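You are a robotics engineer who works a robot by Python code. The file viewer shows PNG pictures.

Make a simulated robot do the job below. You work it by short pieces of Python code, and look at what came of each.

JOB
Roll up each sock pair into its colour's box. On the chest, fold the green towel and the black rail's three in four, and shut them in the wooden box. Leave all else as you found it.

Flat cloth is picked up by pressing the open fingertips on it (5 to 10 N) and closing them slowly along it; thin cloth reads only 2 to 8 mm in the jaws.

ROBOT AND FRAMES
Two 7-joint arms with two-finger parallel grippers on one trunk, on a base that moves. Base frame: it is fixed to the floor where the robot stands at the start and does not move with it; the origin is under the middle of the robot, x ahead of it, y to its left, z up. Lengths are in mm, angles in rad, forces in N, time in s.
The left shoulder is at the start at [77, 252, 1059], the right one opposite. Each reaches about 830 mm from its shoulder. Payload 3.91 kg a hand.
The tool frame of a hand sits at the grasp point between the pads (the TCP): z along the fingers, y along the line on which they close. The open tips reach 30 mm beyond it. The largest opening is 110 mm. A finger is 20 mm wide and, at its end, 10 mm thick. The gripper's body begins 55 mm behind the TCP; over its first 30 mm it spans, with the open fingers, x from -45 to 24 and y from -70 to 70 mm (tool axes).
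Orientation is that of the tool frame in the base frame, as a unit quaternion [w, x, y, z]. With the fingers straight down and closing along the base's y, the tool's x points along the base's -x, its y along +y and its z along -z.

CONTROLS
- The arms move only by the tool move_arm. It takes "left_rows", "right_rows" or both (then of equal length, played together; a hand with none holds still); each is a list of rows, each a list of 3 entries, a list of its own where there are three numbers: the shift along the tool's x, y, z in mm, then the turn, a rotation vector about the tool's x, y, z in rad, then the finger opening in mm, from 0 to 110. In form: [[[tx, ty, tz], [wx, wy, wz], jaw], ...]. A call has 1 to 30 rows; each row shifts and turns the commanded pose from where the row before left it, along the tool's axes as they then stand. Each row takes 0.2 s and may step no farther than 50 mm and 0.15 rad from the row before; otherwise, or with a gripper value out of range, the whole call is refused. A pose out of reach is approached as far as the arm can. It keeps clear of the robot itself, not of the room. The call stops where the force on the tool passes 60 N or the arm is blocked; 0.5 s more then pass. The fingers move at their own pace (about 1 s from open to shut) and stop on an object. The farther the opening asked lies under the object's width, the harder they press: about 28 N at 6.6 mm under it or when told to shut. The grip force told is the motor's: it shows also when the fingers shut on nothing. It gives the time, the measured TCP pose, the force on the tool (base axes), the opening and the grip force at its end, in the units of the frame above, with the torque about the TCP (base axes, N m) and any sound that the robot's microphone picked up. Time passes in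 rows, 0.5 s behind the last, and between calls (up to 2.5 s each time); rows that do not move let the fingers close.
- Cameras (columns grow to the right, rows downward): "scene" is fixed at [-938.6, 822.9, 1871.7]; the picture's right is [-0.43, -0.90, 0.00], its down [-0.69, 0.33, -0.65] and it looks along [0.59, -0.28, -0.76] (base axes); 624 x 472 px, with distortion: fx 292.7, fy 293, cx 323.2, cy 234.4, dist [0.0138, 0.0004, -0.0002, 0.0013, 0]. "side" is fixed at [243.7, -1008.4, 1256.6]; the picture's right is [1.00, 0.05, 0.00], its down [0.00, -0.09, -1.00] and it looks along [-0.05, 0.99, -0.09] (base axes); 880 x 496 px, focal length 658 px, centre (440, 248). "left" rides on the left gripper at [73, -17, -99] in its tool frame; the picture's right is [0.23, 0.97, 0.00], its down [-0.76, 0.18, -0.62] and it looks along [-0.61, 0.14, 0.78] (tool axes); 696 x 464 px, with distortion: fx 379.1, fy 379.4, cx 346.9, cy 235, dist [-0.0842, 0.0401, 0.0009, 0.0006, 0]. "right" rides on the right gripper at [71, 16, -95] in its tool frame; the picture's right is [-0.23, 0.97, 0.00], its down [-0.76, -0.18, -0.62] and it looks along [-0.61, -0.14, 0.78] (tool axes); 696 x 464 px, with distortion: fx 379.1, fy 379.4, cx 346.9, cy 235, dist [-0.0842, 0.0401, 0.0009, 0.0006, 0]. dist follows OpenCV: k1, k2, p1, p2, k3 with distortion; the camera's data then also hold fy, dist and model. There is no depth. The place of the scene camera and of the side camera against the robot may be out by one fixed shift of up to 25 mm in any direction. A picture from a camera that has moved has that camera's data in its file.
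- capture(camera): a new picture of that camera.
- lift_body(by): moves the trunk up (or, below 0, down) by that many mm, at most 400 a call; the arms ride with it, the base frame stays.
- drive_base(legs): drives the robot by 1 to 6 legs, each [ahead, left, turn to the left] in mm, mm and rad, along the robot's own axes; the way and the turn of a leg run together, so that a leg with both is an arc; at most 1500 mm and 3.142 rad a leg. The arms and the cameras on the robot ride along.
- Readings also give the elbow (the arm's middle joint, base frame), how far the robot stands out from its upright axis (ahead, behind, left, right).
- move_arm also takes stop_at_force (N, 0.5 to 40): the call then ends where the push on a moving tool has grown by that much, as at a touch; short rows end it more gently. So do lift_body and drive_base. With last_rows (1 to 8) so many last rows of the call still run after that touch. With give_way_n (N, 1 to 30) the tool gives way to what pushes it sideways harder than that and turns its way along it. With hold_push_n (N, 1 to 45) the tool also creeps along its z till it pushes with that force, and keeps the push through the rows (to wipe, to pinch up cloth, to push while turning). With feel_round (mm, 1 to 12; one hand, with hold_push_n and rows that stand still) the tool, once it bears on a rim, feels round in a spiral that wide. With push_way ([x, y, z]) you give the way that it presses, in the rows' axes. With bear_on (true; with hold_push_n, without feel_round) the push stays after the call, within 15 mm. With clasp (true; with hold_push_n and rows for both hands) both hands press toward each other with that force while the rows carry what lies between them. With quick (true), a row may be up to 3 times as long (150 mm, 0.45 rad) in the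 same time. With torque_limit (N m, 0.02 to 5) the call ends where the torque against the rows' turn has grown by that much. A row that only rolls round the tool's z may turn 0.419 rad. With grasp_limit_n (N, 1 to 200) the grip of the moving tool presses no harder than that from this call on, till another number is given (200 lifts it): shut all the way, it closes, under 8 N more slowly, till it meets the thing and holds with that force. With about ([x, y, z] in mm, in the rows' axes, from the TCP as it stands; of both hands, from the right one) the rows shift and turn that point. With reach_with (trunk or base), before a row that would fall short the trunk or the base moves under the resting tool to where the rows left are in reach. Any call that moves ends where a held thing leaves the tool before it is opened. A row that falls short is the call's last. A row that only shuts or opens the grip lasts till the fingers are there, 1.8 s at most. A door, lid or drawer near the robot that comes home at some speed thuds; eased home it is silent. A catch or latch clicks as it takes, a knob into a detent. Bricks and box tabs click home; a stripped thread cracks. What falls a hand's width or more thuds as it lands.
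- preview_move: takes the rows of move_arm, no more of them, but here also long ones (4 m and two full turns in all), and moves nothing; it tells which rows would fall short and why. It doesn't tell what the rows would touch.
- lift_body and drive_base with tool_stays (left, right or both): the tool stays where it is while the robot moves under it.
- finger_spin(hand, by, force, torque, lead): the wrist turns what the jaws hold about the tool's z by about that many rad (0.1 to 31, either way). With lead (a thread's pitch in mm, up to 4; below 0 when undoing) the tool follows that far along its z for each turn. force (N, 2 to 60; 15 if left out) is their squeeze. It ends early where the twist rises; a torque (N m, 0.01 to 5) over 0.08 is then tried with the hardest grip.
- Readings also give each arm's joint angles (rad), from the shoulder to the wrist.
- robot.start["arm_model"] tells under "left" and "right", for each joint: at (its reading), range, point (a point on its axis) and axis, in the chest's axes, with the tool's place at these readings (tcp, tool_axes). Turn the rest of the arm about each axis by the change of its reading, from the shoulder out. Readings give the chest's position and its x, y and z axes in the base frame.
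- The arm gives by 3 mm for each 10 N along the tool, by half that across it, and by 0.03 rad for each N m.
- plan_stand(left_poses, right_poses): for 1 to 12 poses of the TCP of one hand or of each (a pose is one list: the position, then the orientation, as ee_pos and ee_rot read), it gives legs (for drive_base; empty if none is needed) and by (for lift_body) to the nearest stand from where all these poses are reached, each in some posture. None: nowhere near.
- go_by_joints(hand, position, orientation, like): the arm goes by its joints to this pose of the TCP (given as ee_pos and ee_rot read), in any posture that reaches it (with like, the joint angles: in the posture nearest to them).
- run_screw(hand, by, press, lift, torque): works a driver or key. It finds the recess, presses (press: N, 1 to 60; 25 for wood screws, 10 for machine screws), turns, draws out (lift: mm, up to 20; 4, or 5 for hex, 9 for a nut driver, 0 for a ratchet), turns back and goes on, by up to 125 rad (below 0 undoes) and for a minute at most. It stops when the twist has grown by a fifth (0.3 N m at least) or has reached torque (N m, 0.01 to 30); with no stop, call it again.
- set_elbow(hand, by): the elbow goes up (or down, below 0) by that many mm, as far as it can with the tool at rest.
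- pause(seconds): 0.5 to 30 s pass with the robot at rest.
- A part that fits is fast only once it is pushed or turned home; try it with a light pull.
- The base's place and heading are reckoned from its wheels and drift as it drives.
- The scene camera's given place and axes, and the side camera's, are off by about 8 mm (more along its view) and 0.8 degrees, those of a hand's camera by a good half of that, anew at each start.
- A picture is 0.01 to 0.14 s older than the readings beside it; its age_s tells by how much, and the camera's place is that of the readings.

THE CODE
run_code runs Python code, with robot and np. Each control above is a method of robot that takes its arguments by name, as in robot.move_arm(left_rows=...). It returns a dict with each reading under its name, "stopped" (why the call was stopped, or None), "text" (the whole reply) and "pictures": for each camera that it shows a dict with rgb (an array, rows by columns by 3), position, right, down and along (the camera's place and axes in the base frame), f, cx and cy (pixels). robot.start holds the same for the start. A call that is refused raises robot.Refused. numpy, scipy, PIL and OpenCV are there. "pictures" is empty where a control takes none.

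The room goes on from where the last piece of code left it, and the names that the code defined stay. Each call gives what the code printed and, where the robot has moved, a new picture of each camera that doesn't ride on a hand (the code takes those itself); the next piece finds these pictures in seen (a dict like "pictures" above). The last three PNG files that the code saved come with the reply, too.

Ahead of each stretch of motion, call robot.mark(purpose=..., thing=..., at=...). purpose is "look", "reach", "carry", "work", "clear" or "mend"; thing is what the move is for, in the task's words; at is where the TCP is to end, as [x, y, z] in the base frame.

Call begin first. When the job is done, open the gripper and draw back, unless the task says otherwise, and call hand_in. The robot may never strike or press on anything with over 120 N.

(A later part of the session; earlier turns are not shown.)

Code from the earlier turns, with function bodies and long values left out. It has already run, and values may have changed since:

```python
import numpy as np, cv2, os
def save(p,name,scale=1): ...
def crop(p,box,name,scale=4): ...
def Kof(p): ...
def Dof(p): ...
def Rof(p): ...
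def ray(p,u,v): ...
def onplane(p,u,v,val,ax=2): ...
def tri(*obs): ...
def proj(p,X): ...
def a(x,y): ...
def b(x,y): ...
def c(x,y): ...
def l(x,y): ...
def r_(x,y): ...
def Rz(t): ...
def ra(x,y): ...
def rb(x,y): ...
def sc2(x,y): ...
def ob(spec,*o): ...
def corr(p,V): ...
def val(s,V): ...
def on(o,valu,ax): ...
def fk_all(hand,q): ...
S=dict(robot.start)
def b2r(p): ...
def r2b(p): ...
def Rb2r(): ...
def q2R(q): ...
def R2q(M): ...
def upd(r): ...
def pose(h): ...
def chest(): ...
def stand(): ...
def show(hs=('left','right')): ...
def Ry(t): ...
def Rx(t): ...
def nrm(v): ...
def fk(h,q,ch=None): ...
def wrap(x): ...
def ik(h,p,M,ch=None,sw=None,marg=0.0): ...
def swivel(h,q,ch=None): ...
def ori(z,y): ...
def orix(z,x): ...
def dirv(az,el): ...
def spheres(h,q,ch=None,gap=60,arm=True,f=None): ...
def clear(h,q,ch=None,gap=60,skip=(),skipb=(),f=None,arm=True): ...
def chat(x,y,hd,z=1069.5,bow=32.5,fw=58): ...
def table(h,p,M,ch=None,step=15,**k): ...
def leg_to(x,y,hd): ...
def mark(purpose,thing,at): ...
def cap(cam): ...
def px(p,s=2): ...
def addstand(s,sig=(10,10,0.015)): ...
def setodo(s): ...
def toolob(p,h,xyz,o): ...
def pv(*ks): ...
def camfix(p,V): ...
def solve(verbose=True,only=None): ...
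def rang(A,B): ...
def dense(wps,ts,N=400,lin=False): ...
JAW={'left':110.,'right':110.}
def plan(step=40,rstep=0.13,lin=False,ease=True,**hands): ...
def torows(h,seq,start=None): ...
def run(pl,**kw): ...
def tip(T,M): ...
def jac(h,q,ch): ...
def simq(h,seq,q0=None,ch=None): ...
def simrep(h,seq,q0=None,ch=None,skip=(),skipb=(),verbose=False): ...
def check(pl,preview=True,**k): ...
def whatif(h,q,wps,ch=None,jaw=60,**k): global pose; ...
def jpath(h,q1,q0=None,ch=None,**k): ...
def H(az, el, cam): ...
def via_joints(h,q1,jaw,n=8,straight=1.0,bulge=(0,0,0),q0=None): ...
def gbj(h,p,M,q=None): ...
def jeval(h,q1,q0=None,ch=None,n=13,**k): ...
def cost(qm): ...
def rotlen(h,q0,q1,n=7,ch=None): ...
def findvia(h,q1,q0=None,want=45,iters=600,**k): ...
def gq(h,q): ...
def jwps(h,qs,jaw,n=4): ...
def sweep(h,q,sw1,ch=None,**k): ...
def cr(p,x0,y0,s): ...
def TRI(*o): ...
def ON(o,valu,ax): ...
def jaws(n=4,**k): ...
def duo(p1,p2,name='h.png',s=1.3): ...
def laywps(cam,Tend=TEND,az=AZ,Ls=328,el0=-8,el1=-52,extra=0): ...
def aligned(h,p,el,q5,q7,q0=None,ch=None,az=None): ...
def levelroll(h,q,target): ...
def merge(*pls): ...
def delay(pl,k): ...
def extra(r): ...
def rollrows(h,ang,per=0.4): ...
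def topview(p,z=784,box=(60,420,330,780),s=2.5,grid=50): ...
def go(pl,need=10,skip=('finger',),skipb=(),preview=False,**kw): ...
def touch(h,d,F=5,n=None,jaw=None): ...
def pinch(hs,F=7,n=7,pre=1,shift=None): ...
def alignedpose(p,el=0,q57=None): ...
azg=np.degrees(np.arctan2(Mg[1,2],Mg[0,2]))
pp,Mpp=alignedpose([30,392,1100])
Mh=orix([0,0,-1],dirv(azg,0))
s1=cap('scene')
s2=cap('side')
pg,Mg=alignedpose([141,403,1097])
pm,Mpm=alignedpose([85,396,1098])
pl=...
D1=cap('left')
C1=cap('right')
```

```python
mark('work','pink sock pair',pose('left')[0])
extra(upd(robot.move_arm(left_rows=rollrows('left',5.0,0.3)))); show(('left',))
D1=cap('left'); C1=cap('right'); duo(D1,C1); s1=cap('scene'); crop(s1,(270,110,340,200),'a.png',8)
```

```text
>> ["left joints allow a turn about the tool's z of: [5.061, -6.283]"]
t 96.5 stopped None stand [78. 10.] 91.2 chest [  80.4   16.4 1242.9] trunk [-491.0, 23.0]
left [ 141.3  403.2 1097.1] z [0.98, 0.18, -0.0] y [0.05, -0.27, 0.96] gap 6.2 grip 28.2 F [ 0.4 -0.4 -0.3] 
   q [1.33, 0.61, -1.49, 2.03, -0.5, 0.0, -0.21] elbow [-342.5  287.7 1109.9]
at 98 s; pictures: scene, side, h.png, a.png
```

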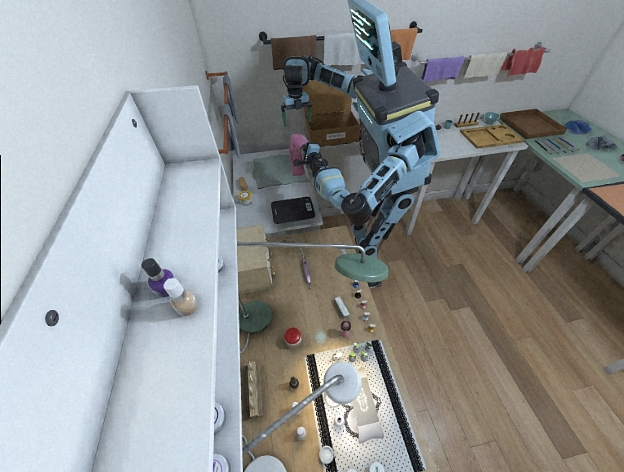

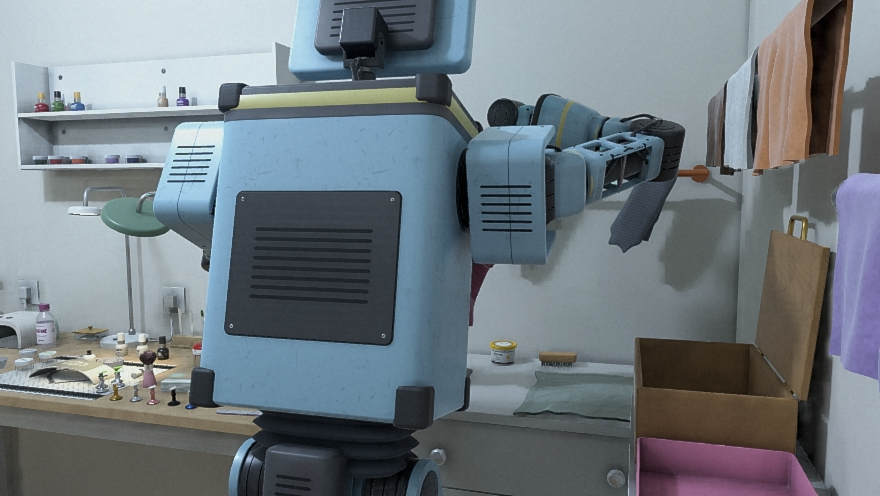

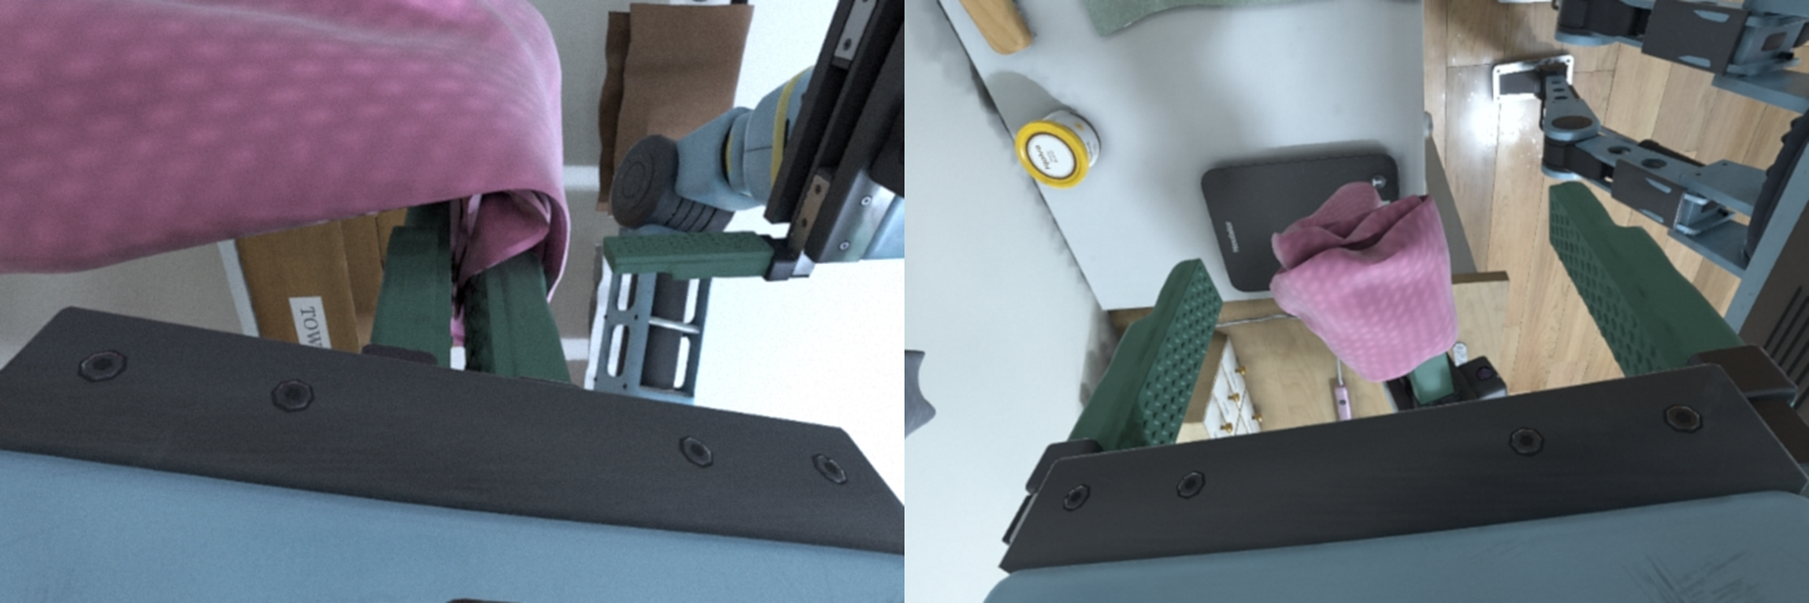

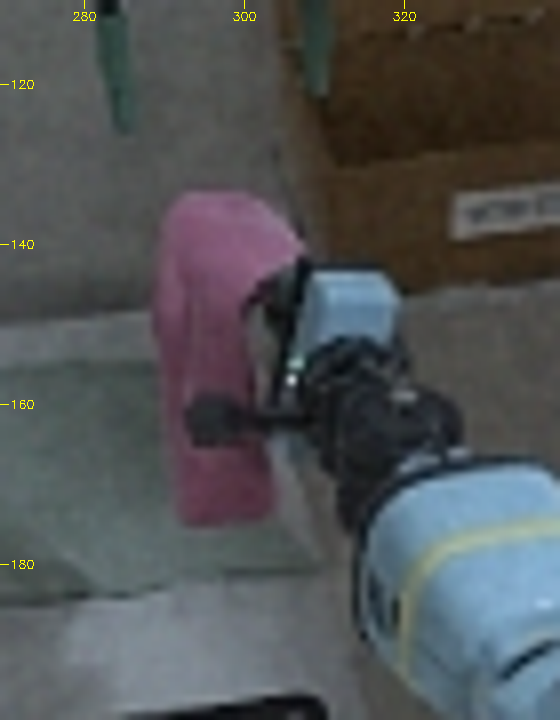

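```python
extra(upd(robot.move_arm(left_rows=rollrows('left',2.6,0.3)))); show(('left',))
D1=cap('left'); C1=cap('right'); duo(D1,C1); s1=cap('scene'); crop(s1,(270,110,340,200),'a.png',8)
```

```text
>> ["left joints allow a turn about the tool's z of: [2.443, -4.887]"]
t 103.1 stopped None stand [78. 11.] 91.2 chest [  80.5   16.2 1243. ] trunk [-491.0, 23.0]
left [ 141.1  403.1 1096.6] z [0.98, 0.18, -0.0] y [0.04, -0.25, -0.97] gap 6.2 grip 28.7 F [-0.2 -0.2 -0.1] 
   q [1.13, 0.58, -1.26, 2.03, -1.6, 0.18, -1.81] elbow [-333.8  263.9 1064.1]
at 105 s; pictures: scene, side, h.png, a.png
```

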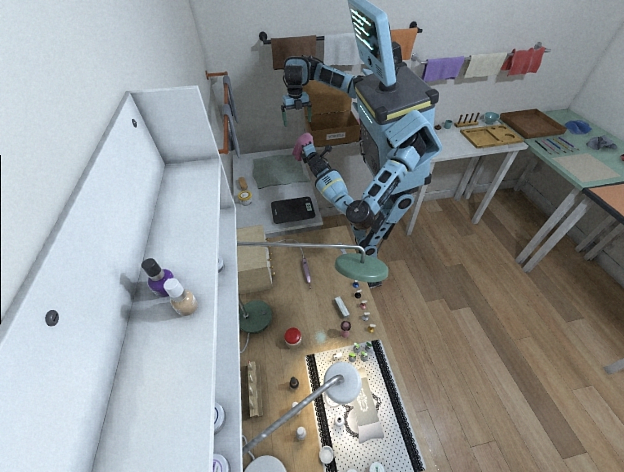

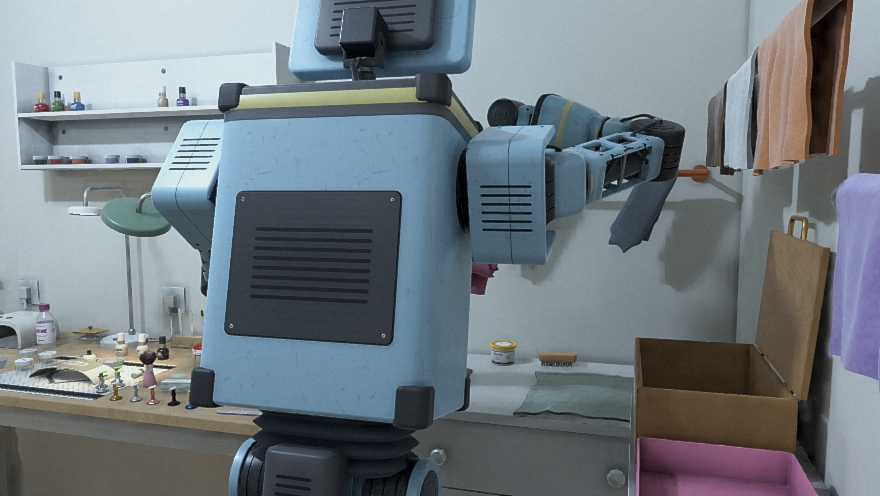

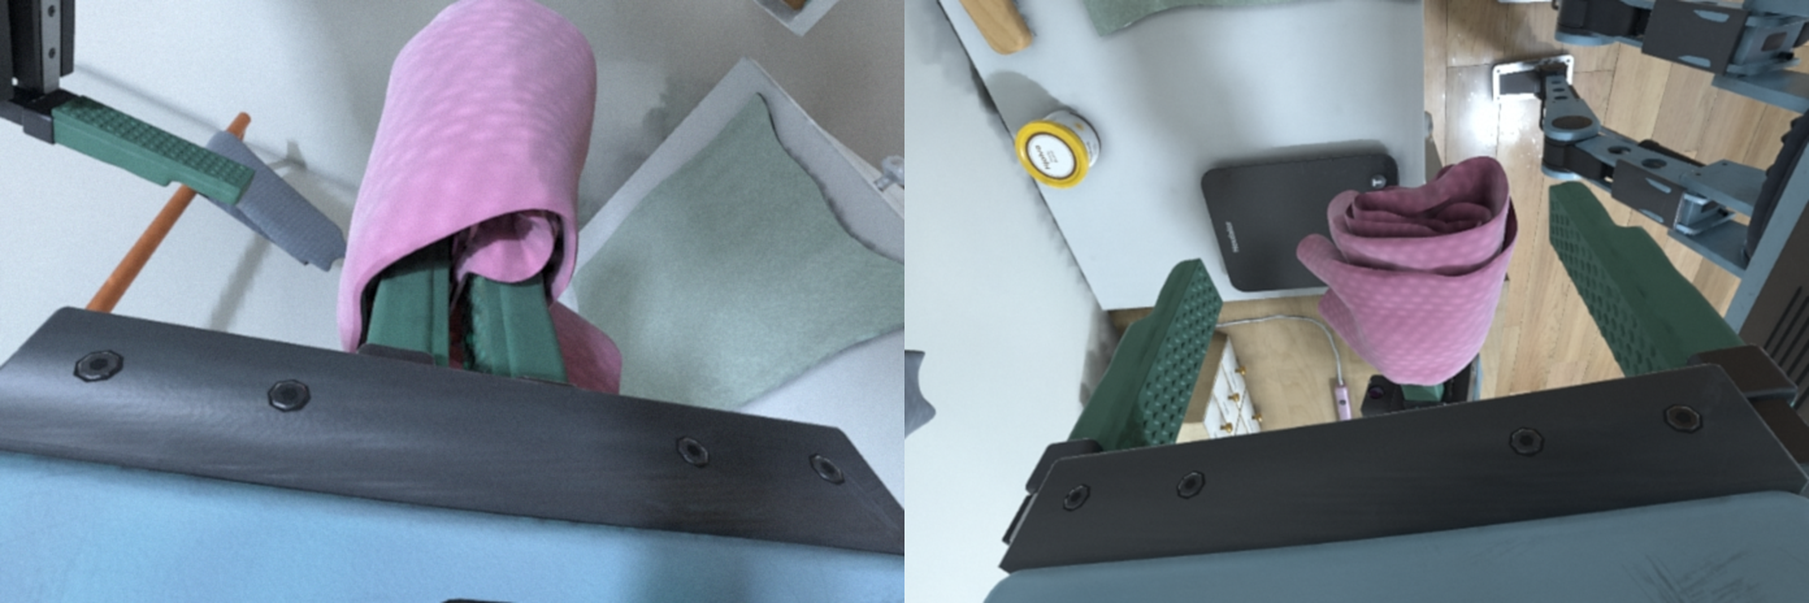

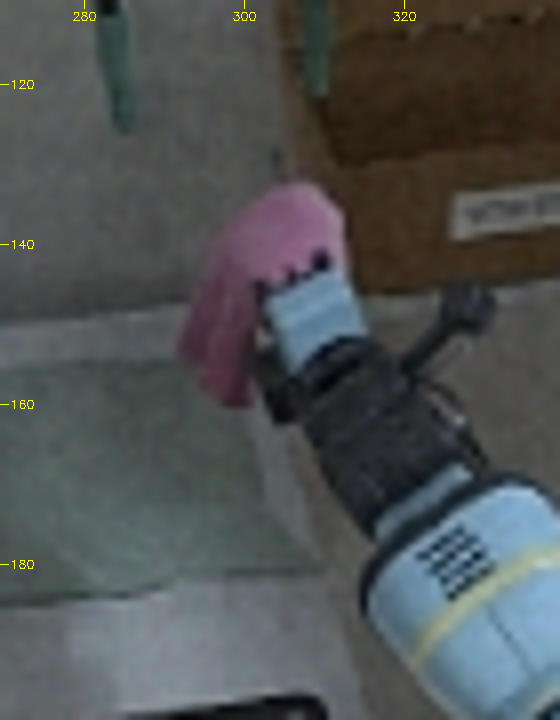

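```python
extra(upd(robot.move_arm(left_rows=rollrows('left',1.0,0.25)))); show(('left',))
D1=cap('left'); C1=cap('right'); duo(D1,C1); s2=cap('side'); crop(s2,(440,220,540,320),'b.png',6)
save(topview(C1,1100,box=(60,300,300,520),s=3.5,grid=20),'a.png')
```

```text
>> ["left joints allow a turn about the tool's z of: [1.571, -5.934]"]
t 108.5 stopped None stand [78. 10.] 91.2 chest [  80.4   16.3 1243. ] trunk [-491.0, 23.0]
left [ 141.6  402.8 1096.5] z [0.98, 0.18, -0.0] y [-0.12, 0.66, -0.74] gap 6.2 grip 28.1 F [ 0.1 -0.1 -0.3] 
   q [1.16, 0.58, -1.3, 2.03, -1.6, 0.15, -2.79] elbow [-336.   268.5 1071. ]
at 110 s; pictures: scene, side, h.png, b.png, a.png
```

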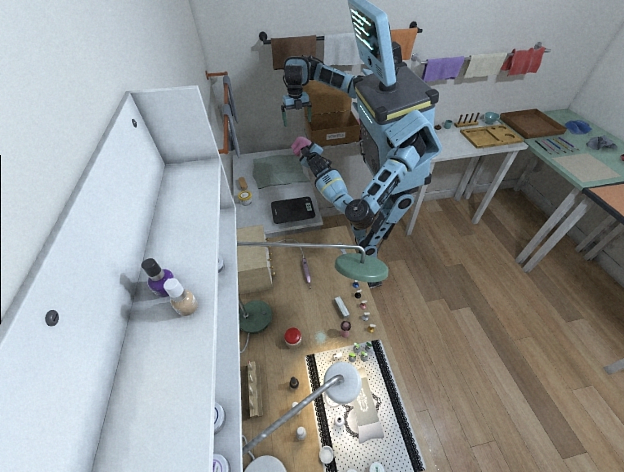

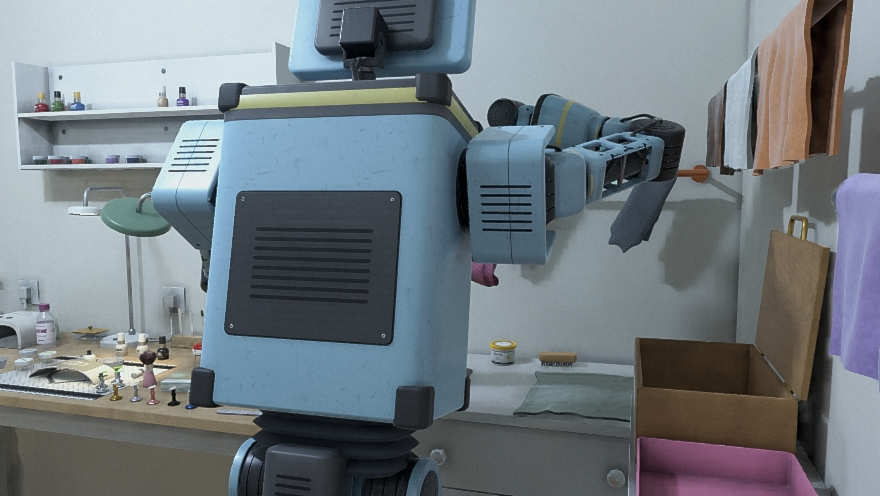

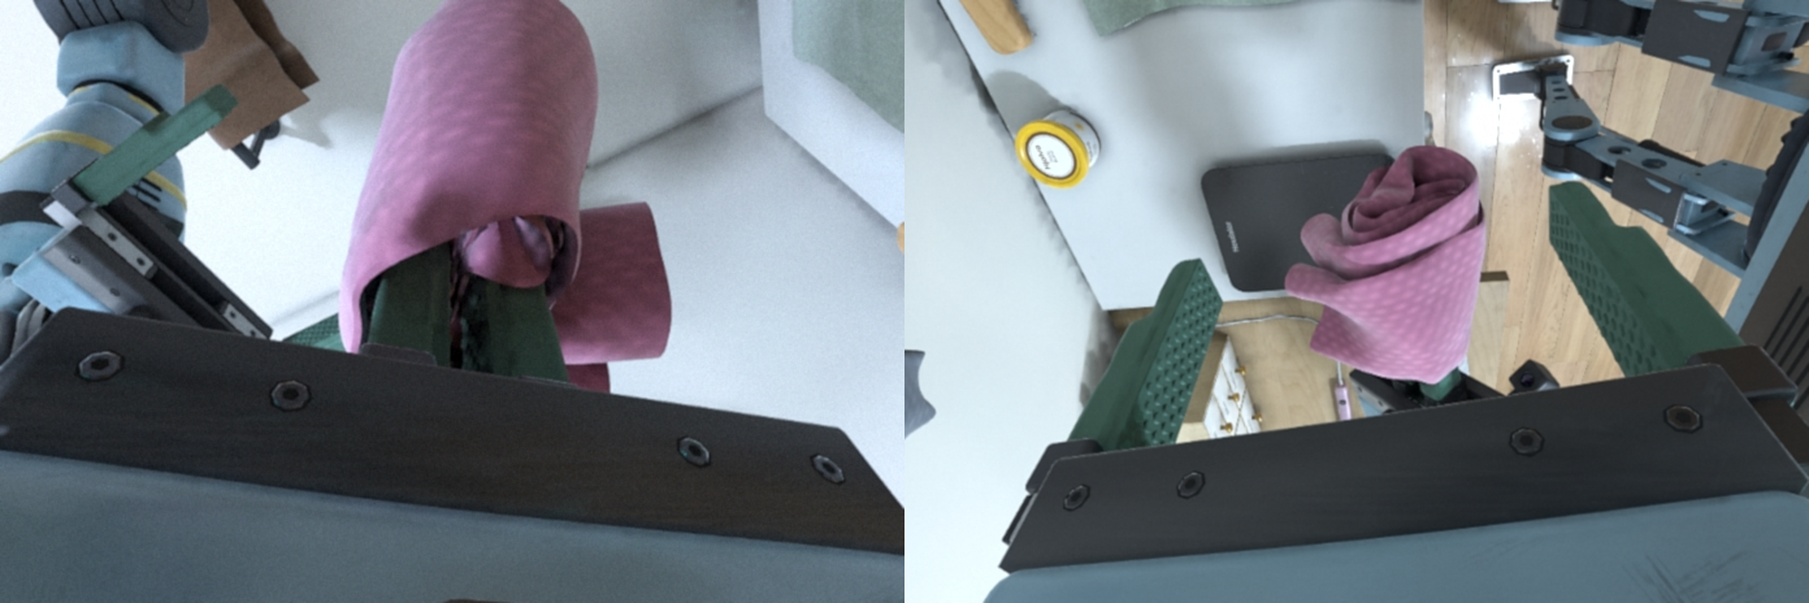

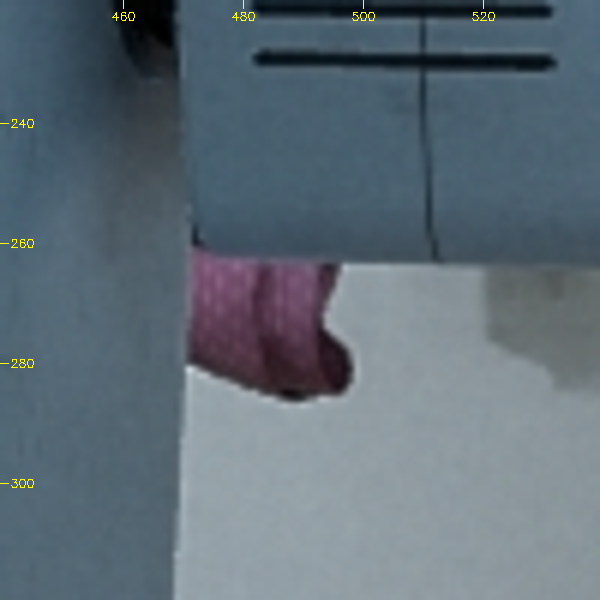

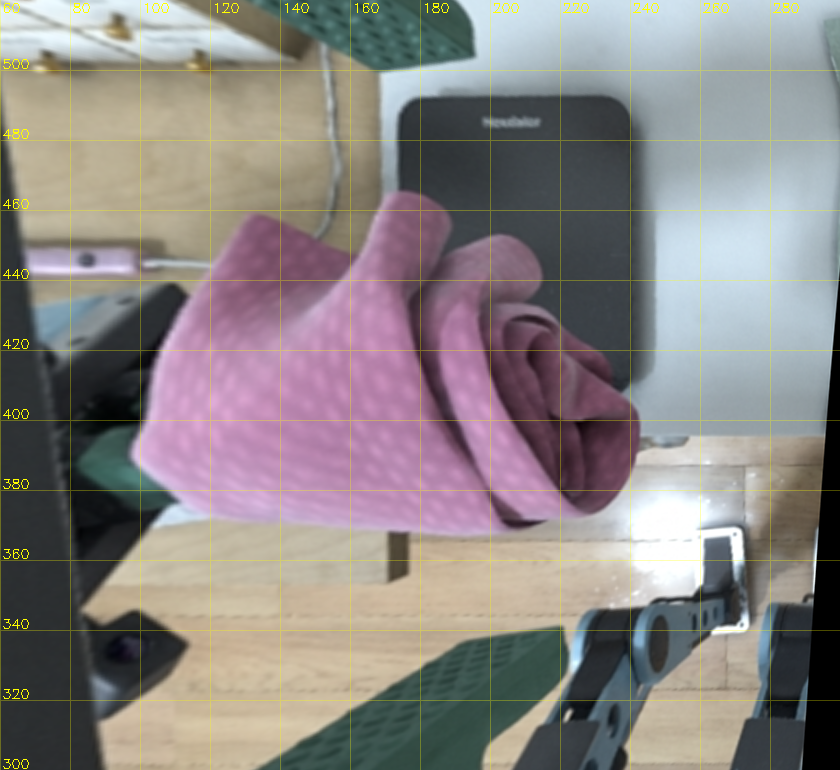

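```python
pR,MRc=pose('right')
pl=plan(step=25,right=[([195,412,1160],MRc,110),([187,409,1083],MRc,108)])
mark('reach','pink sock roll',[187,409,1083])
go(pl)
r=jaws(n=1,right=26); show()
D1=cap('left'); C1=cap('right'); duo(D1,C1)
```

```text
right 7 rows, clear ((41, 'upper', 'btow'), 0) short [] sw 90
   >> ["right joints allow a turn about the tool's z of: [3.316, -2.618]"]
t 114.0 stopped None stand [78. 10.] 91.2 chest [  80.4   16.5 1242.8] trunk [-491.0, 23.0]
left [ 139.7  403.8 1096.9] z [0.98, 0.18, -0.0] y [-0.12, 0.66, -0.74] gap 6.2 grip 27.6 F [-2.3  0.1 -0.3] 
   q [1.16, 0.59, -1.3, 2.04, -1.61, 0.15, -2.78] elbow [-337.   268.1 1071.2]
right [ 187.3  408.6 1083.1] z [0.0, 0.0, -1.0] y [0.15, -0.99, 0.0] gap 28.9 grip 7.6 F [3.1 0.1 0.5] 
   q [1.86, 0.59, -1.54, 2.0, 1.65, -1.61, -0.3] elbow [ 486.3  336.6 1258.1]
at 115 s; pictures: scene, side, h.png
```

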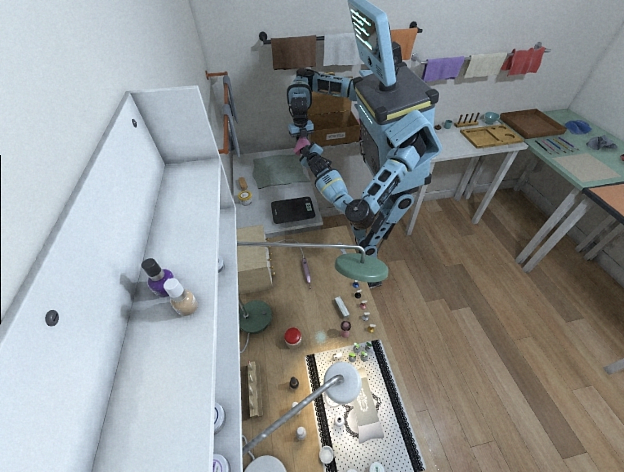

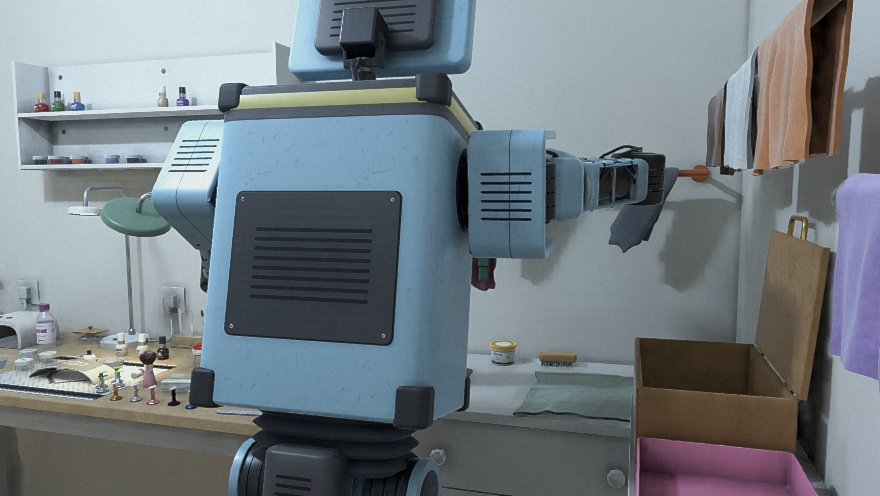

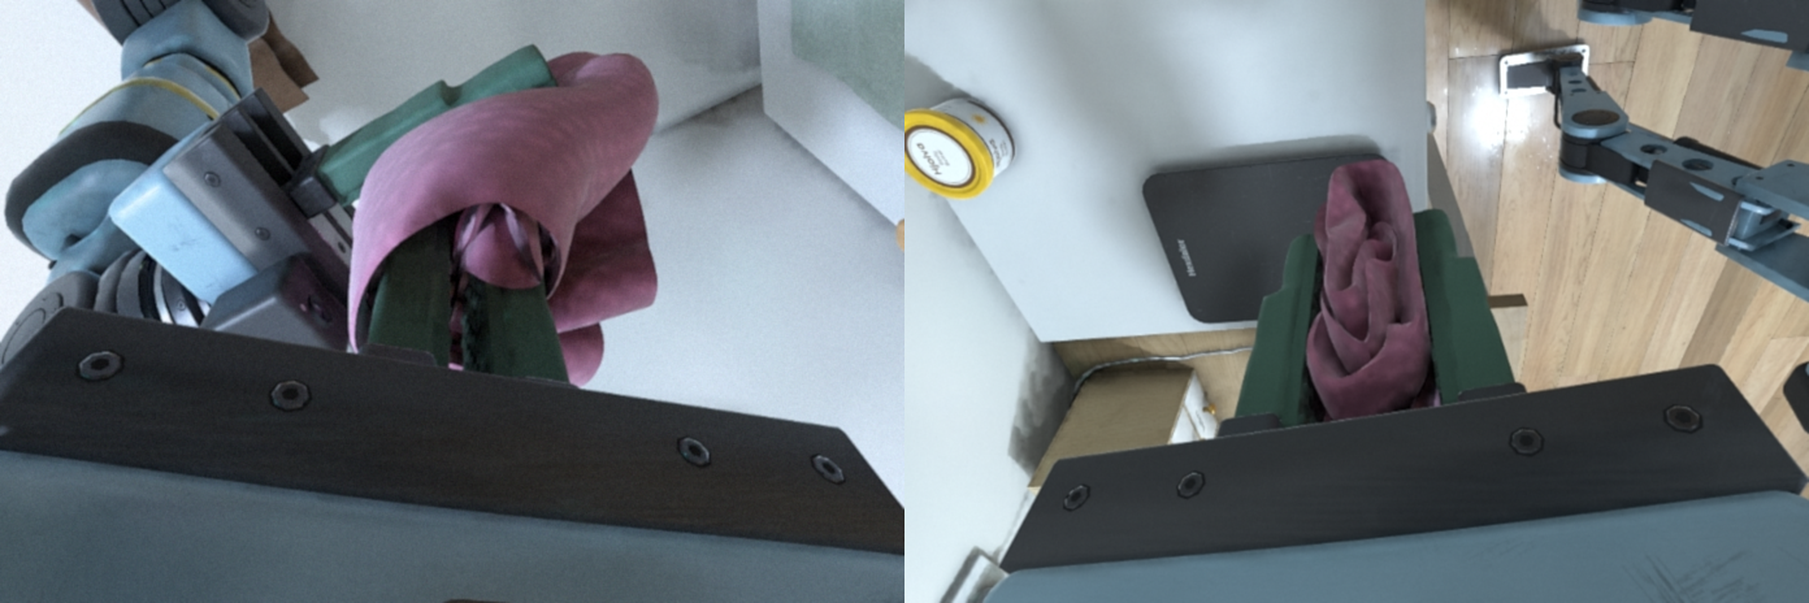

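```python
Z3=[0,0,0]
lr=[[Z3,Z3,14],[Z3,Z3,14],[[0,0,-4],Z3,14],[[0,0,-6],Z3,14],[[0,0,-8],Z3,14],[[0,0,-10],Z3,14]]
rr=[[Z3,Z3,26],[Z3,Z3,26],[Z3,Z3,26],[Z3,Z3,22],[Z3,Z3,18],[Z3,Z3,14]]
mark('clear','pink sock roll',pose('left')[0]-100*pose('left')[1][:,2])
extra(upd(robot.move_arm(left_rows=lr,right_rows=rr,grasp_limit_n=10))); JAW['left']=14; JAW['right']=14; show()
D1=cap('left'); C1=cap('right'); duo(D1,C1)
```

```text
>> ["left joints allow a turn about the tool's z of: [1.571, -5.934]", "right joints allow a turn about the tool's z of: [3.316, -2.618]", 'stopped in row 1 (right hand): the held thing left the tool; the commanded pose is now the measured one']
t 115.7 stopped stopped in row 1 (right hand): the held thing left the tool; the commanded pose is now the measured one stand [78. 10.] 91.2 chest [  80.3   16.4 1242.8] trunk [-491.0, 23.0]
left [ 140.3  403.1 1097.2] z [0.98, 0.18, -0.0] y [-0.12, 0.66, -0.74] gap 12.1 grip 0.7 F [-1.9  0.2 -0.4] 
   q [1.16, 0.59, -1.3, 2.04, -1.62, 0.15, -2.77] elbow [-337.   268.1 1071.2]
right [ 187.7  409.2 1083. ] z [0.0, -0.0, -1.0] y [0.16, -0.99, 0.0] gap 26.5 grip 1.9 F [ 2.8 -0.5 -0.1] 
   q [1.86, 0.59, -1.54, 2.0, 1.65, -1.61, -0.3] elbow [ 487.6  335.9 1258.2]
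at 116 s; pictures: scene, side, h.png
```

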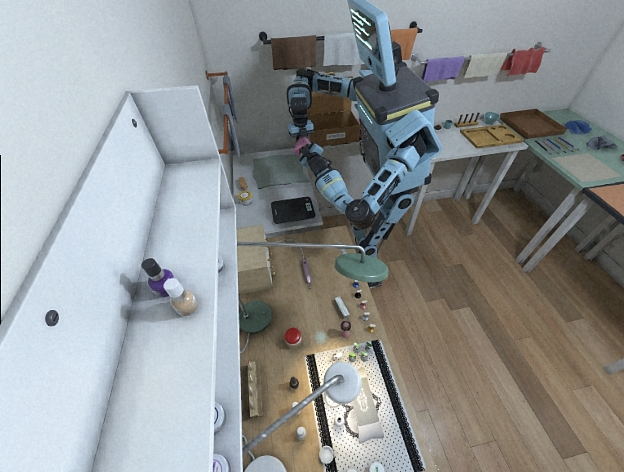

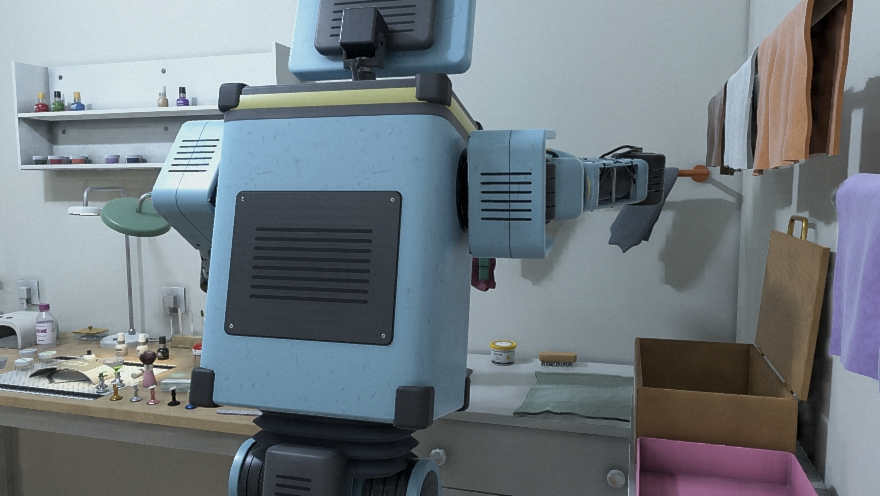

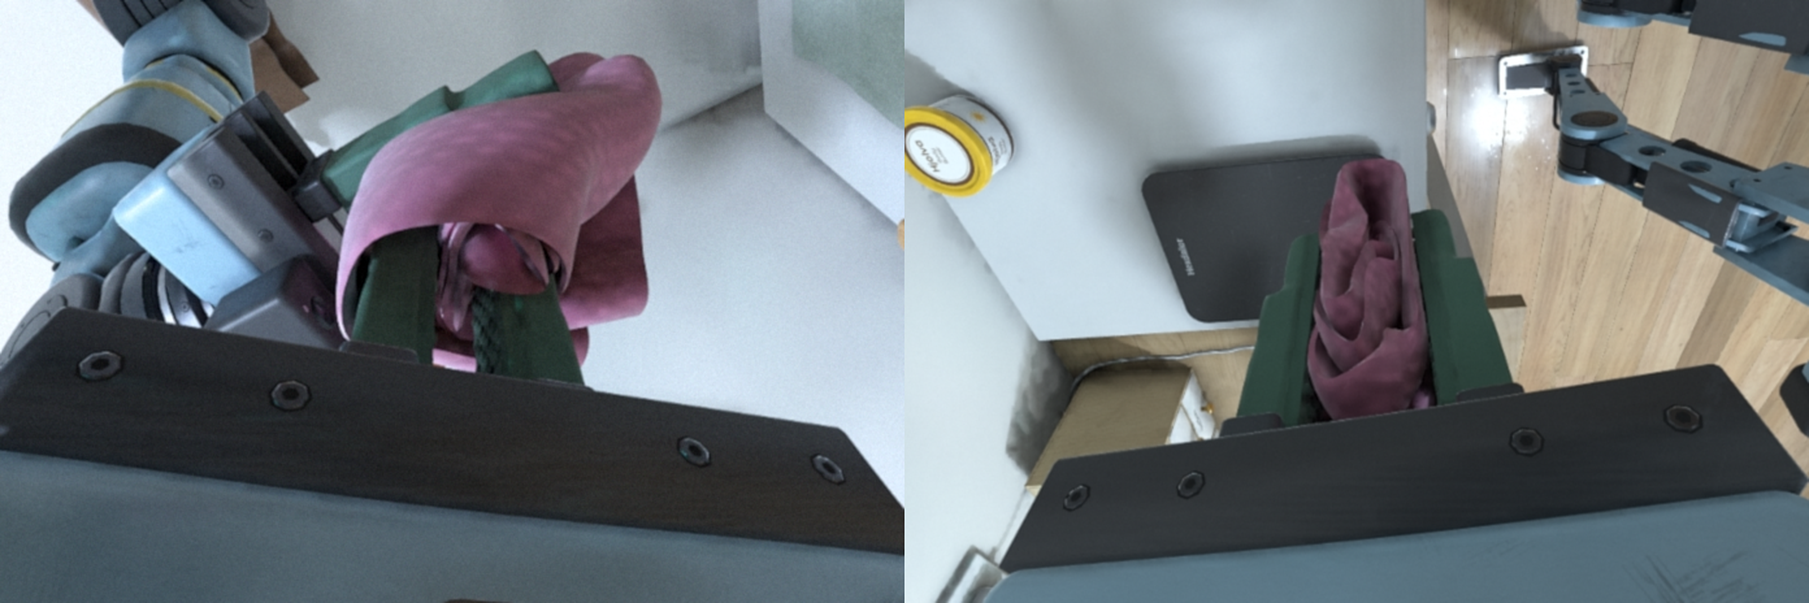

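```python
extra(upd(robot.move_arm(right_rows=[[Z3,Z3,0]],grasp_limit_n=10))); JAW['right']=0; show(('right',))
lr=[[[0,0,-d],Z3,14] for d in(3,5,7,9,10)]
extra(upd(robot.move_arm(left_rows=lr))); show()
D1=cap('left'); C1=cap('right'); duo(D1,C1)
```

```text
>> ["right joints allow a turn about the tool's z of: [3.316, -2.618]"]
t 117.7 stopped None stand [78. 10.] 91.2 chest [  80.4   16.4 1242.8] trunk [-491.0, 23.0]
right [ 188.1  409.5 1082.5] z [0.0, -0.0, -1.0] y [0.16, -0.99, 0.0] gap 21.8 grip 8.1 F [ 0.6  0.2 -0.1] 
   q [1.86, 0.6, -1.54, 2.0, 1.65, -1.61, -0.3] elbow [ 487.6  335.6 1256.9]
   >> ["left joints allow a turn about the tool's z of: [0.0, -6.283]"]
t 119.6 stopped None stand [78. 10.] 91.2 chest [  80.4   15.9 1243.5] trunk [-491.0, 23.0]
left [ 106.8  396.3 1097.3] z [0.98, 0.18, -0.0] y [-0.13, 0.67, -0.74] gap 11.3 grip 0.1 F [ 0.3  0.1 -0.6] 
   q [1.04, 0.67, -1.18, 2.1, -1.43, 0.23, -3.0] elbow [-360.   238.3 1058.2]
right [ 187.5  409.4 1082.6] z [0.0, -0.0, -1.0] y [0.16, -0.99, 0.0] gap 17.9 grip 8.5 F [ 0.7 -0.1  0. ] 
   q [1.85, 0.59, -1.54, 2.0, 1.65, -1.61, -0.3] elbow [ 486.9  335.6 1258. ]
at 120 s; pictures: scene, side, h.png
```

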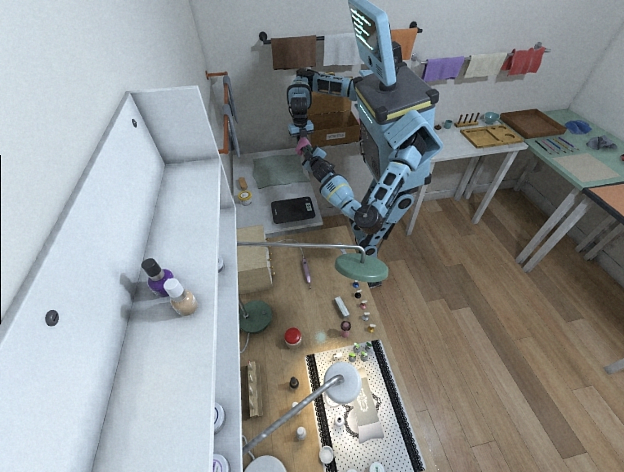

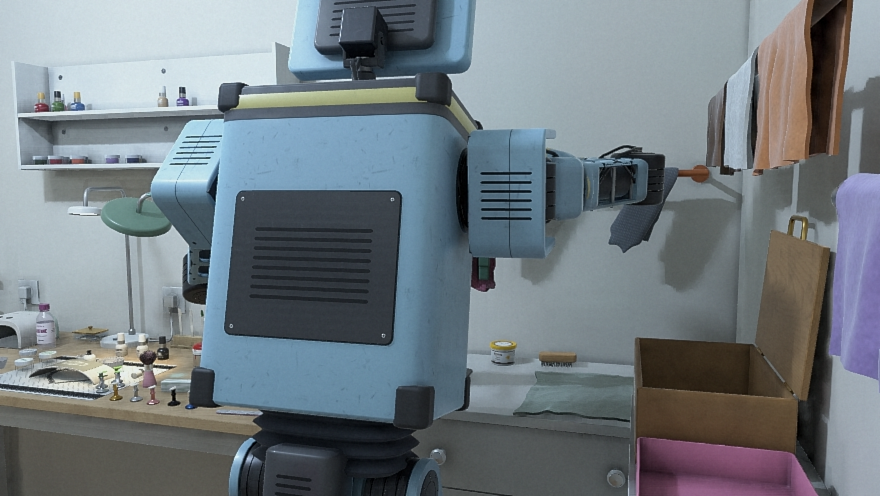

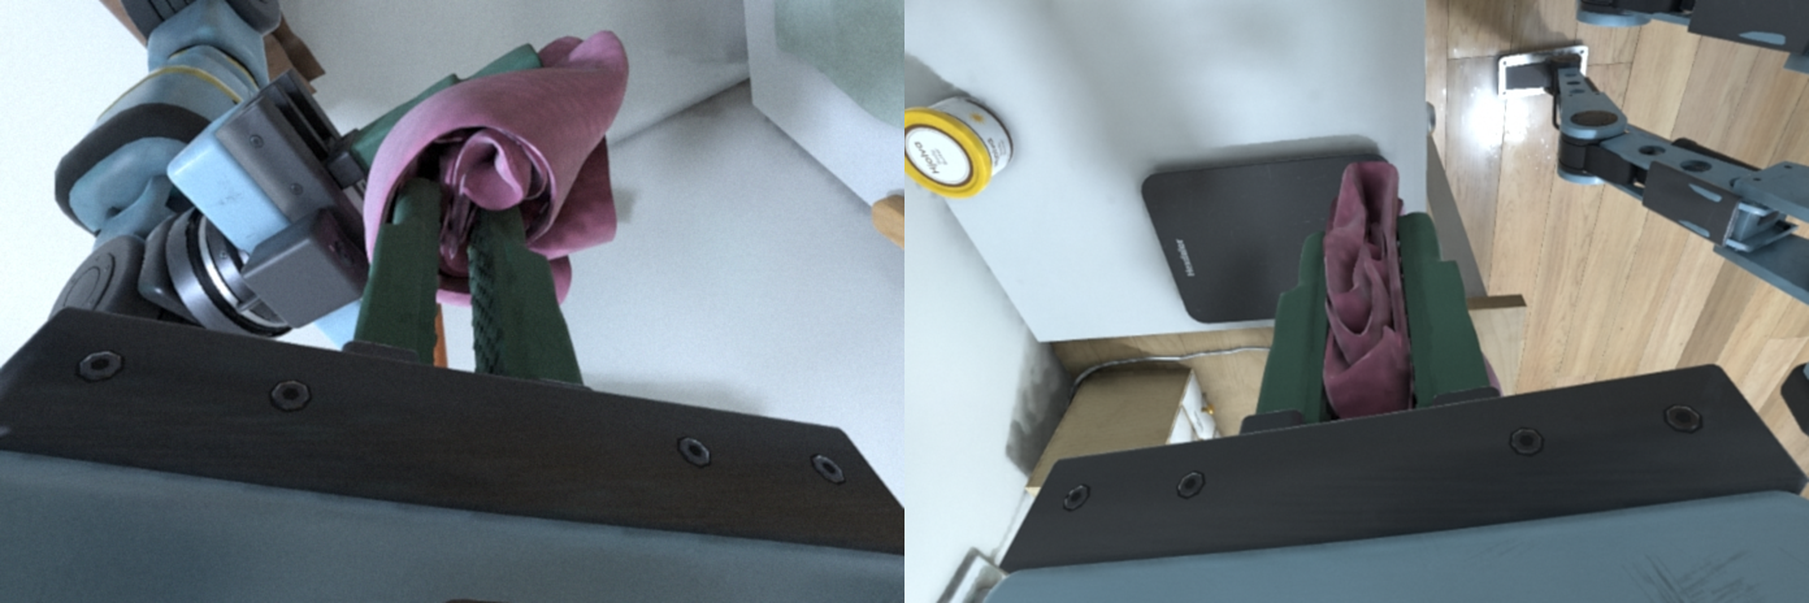

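```python
pL,MLc=pose('left'); pR,MRc=pose('right')
pa,Ma=alignedpose([0,400,1100]); Ma=orix(Ma[:,2],MLc[:,0])@Rz(-0.9)
pl=plan(step=28,left=[(pL-45*MLc[:,2],MLc@Rz(-0.03),14),(pa,Ma,50)],right=[(pR,MRc,0),([195,405,1050],MRc,0)])
mark('carry','pink sock roll',[588,-137,912])
go(pl); show()
def chest_at(x,y,hd):
    sx,sy,st=stand(); cp,cR=chest(); Z=Rz(np.radians(hd)-st); return (np.array([x,y,0])+Z@(cp-[sx,sy,0]),Z@cR)
def drivecheck(x,y,hd,qs=None,skipb=()):
    sx,sy,st=stand(); qs=qs or {}
    for h in('left','right'):
        q=qs.get(h,S[h+'_joint angles']); cl=[]
        for t in np.linspace(0,1,21):
            cl.append((clear(h,q,chest_at(sx+(x-sx)*t,sy+(y-sy)*t,np.degrees(st)+(hd-np.degrees(st))*t),gap=JAW[h],skipb=skipb),round(t,2)))
        print('  drive',h,min(cl))
q=np.array(S['right_joint angles'])
for s in(75,65,58):
    qq=sweep('right',q,s); drivecheck(60,0,45,{'right':qq})
    ch=chest_at(60,0,45); Mv=orix([0,0,-1],dirv(-30,0)); Mt=Mv@Rx(0.35)
    q2=whatif('right',qq,[([585,-60,1045],Mv),([588,-137,1000],Mv),([588,-137,915],Mv)],ch=ch,jaw=20,skipb=('sb',),skip=('finger',)); print(Mt[:,2])
C1=cap('right'); D1=cap('left'); duo(D1,C1)
```

```text
left 10 rows, clear ((140, 'upper', 'ntab'), 1) short [] sw 44
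right 10 rows, clear ((55, 'upper', 'btow'), 9) short [] sw 90
   >> ["left joints allow a turn about the tool's z of: [1.047, -5.061]", "right joints allow a turn about the tool's z of: [3.316, -2.618]"]
t 123.2 stopped None stand [78. 10.] 91.2 chest [  80.5   16.2 1242.8] trunk [-491.0, 23.0]
left [  -0.   400.3 1099.9] z [0.92, 0.4, 0.0] y [0.06, -0.13, -0.99] gap 50.3 grip 0.1 F [ 0.3 -0.2 -0.3] 
   q [0.45, 0.66, -0.46, 2.27, -1.68, 0.56, -2.02] elbow [-366.3  113.8  980.1]
right [ 195.4  405.  1050.3] z [0.0, -0.0, -1.0] y [0.16, -0.99, 0.0] gap 17.9 grip 8.3 F [ 0.3  0.2 -0.2] 
   q [1.8, 0.62, -1.57, 2.03, 1.58, -1.57, -0.3] elbow [ 495.6  332.4 1239. ]
  sweep 90 -> 75 ((55, 'upper', 'btow'), 90) [1.54, 0.59, -1.27, 2.03, 1.45, -1.8, -0.31] dz -66
  drive left ((127, 'upper', 'ntab'), np.float64(0.45))
  drive right ((31, 'upper', 'btow'), np.float64(0.65))
right rows 13 short [] maxjump 0.13 jmargin 0.21 minclear ((-21, 'wrist', 'btow'), 7) q_end [1.19, 1.66, -1.46, 2.15, 1.33, -1.13, -1.28] sw 109
[ 0.2  0.3 -0.9]
  sweep 90 -> 65 ((55, 'upper', 'btow'), 90) [1.38, 0.53, -1.09, 2.03, 1.36, -1.95, -0.34] dz -108
  drive left ((127, 'upper', 'ntab'), np.float64(0.45))
  drive right ((55, 'upper', 'lid'), np.float64(0.75))
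right rows 13 short [] maxjump 0.15 jmargin 0.06 minclear ((-21, 'wrist', 'btow'), 7) q_end [0.91, 1.67, -1.2, 2.15, 1.34, -1.1, -1.28] sw 110
[ 0.2  0.3 -0.9]
  no ik at 60.28655390840785
  sweep 90 -> 58 ((55, 'upper', 'btow'), 90) [1.35, 0.52, -1.05, 2.03, 1.33, -1.99, -0.35] dz -118
  drive left ((127, 'upper', 'ntab'), np.float64(0.45))
  drive right ((60, 'upper', 'lid'), np.float64(0.75))
right rows 13 short [] maxjump 0.16 jmargin 0.02 minclear ((-21, 'wrist', 'btow'), 7) q_end [0.84, 1.67, -1.14, 2.15, 1.34, -1.1, -1.27] sw 111
[ 0.2  0.3 -0.9]
at 124 s; pictures: scene, side, h.png
```

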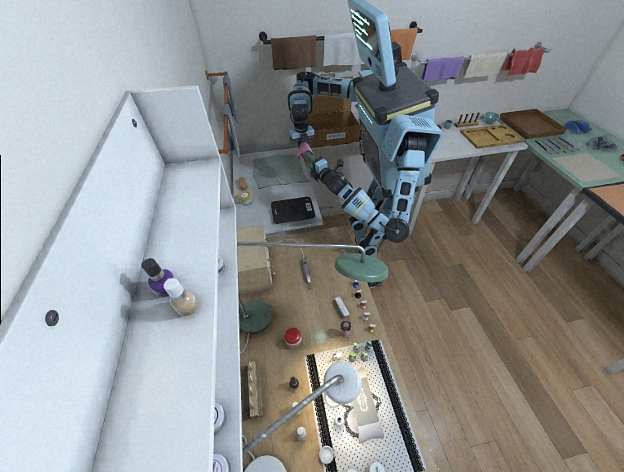

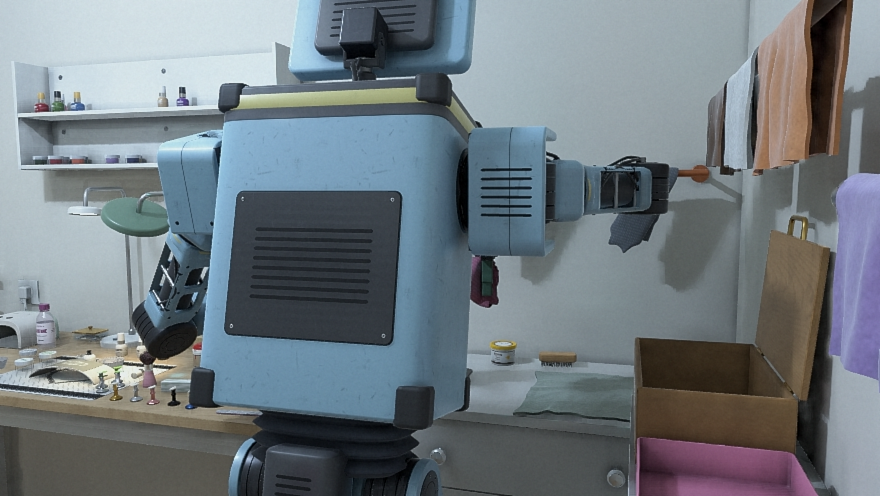

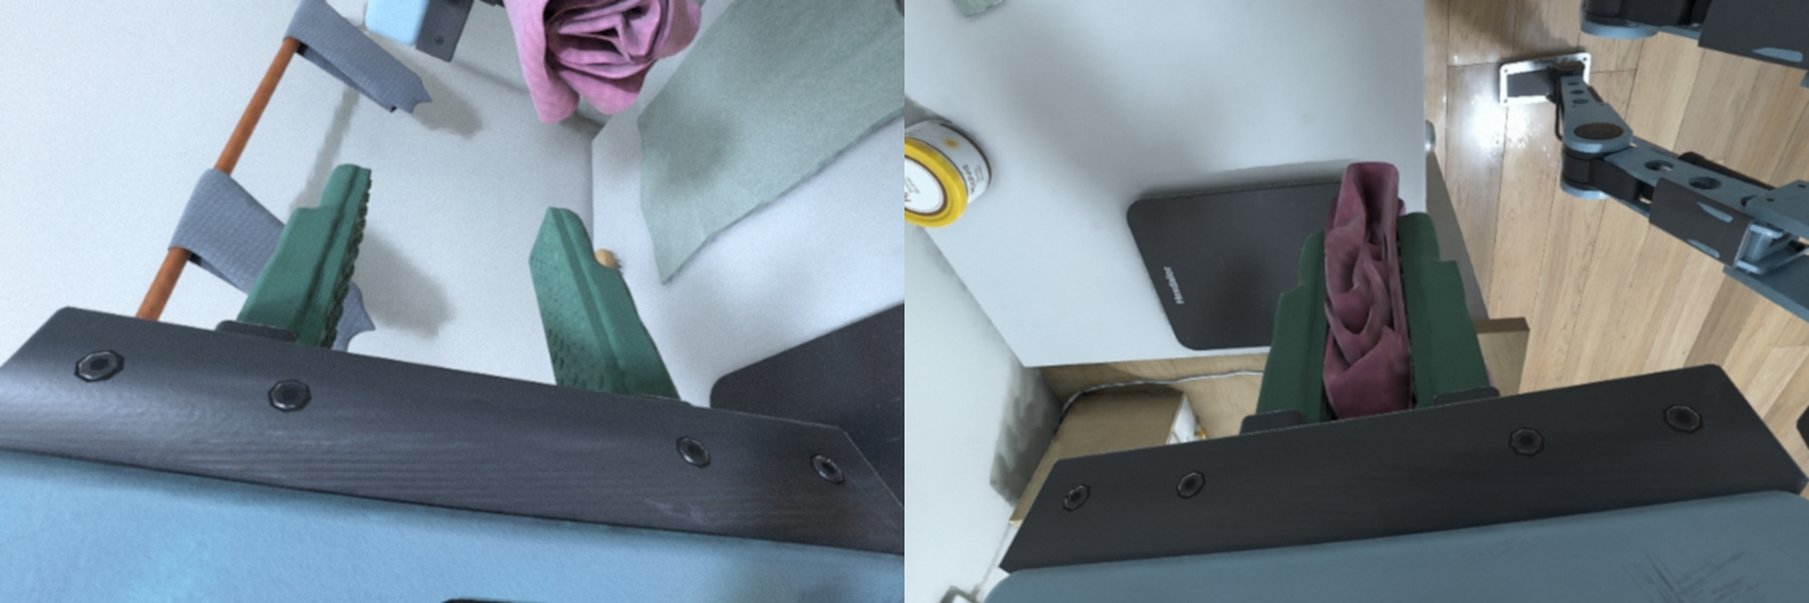

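```python
extra(upd(robot.set_elbow(hand='right',by=-85)))
drivecheck(60,0,42)
lg=leg_to(60,0,42); extra(upd(robot.drive_base(legs=[lg]))); STAND=2; addstand(2); show()
Mv=orix([0,0,-1],dirv(-32,0))
pl=plan(step=36,right=[([485,20,1045],orix([0,0,-1],dirv(-35,0))),([535,-115,1000],Mv)])
go(pl,need=20); show(('right',))
E1=cap('right'); save(E1,'r.png',2)
```

```text
drive left ((127, 'upper', 'ntab'), np.float64(0.4))
  drive right ((44, 'upper', 'lid'), np.float64(0.7))
t 132.5 stopped None stand [63.  0.] 40.8 chest [  65.9    5.1 1242.4] trunk [-491.0, 24.0]
left [ 310.3  312.1 1099.5] z [0.89, -0.45, 0.0] y [-0.06, -0.13, -0.99] gap 50.3 grip 0.1 F [ 0.1 -0.3 -0.3] 
   q [0.45, 0.66, -0.46, 2.27, -1.68, 0.57, -2.02] elbow [-143.8  410.7  979. ]
right [ 438.4  164.6 1050.2] z [-0.0, 0.0, -1.0] y [-0.66, -0.75, 0.0] gap 17.9 grip 8.5 F [ 0.1 -0.3  0.1] 
   q [1.48, 0.57, -1.19, 2.03, 1.42, -1.86, -0.32] elbow [ 562.1 -105.5 1156.1]
right 10 rows, clear ((38, 'upper', 'btow'), 5) short [] sw 96
   >> ["right joints allow a turn about the tool's z of: [4.014, -1.745]"]
t 135.1 stopped None stand [63.  0.] 40.8 chest [  65.7    5.2 1242. ] trunk [-491.0, 24.0]
right [ 534.9 -115.4 1000.2] z [0.0, 0.01, -1.0] y [-0.53, -0.85, -0.01] gap 17.9 grip 8.0 F [ 0.3 -0.2  0.4] 
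   q [1.32, 1.62, -1.28, 2.37, 1.44, -1.42, -1.11] elbow [ 474.8 -414.8 1238.8]
at 135 s; pictures: scene, side, r.png
```

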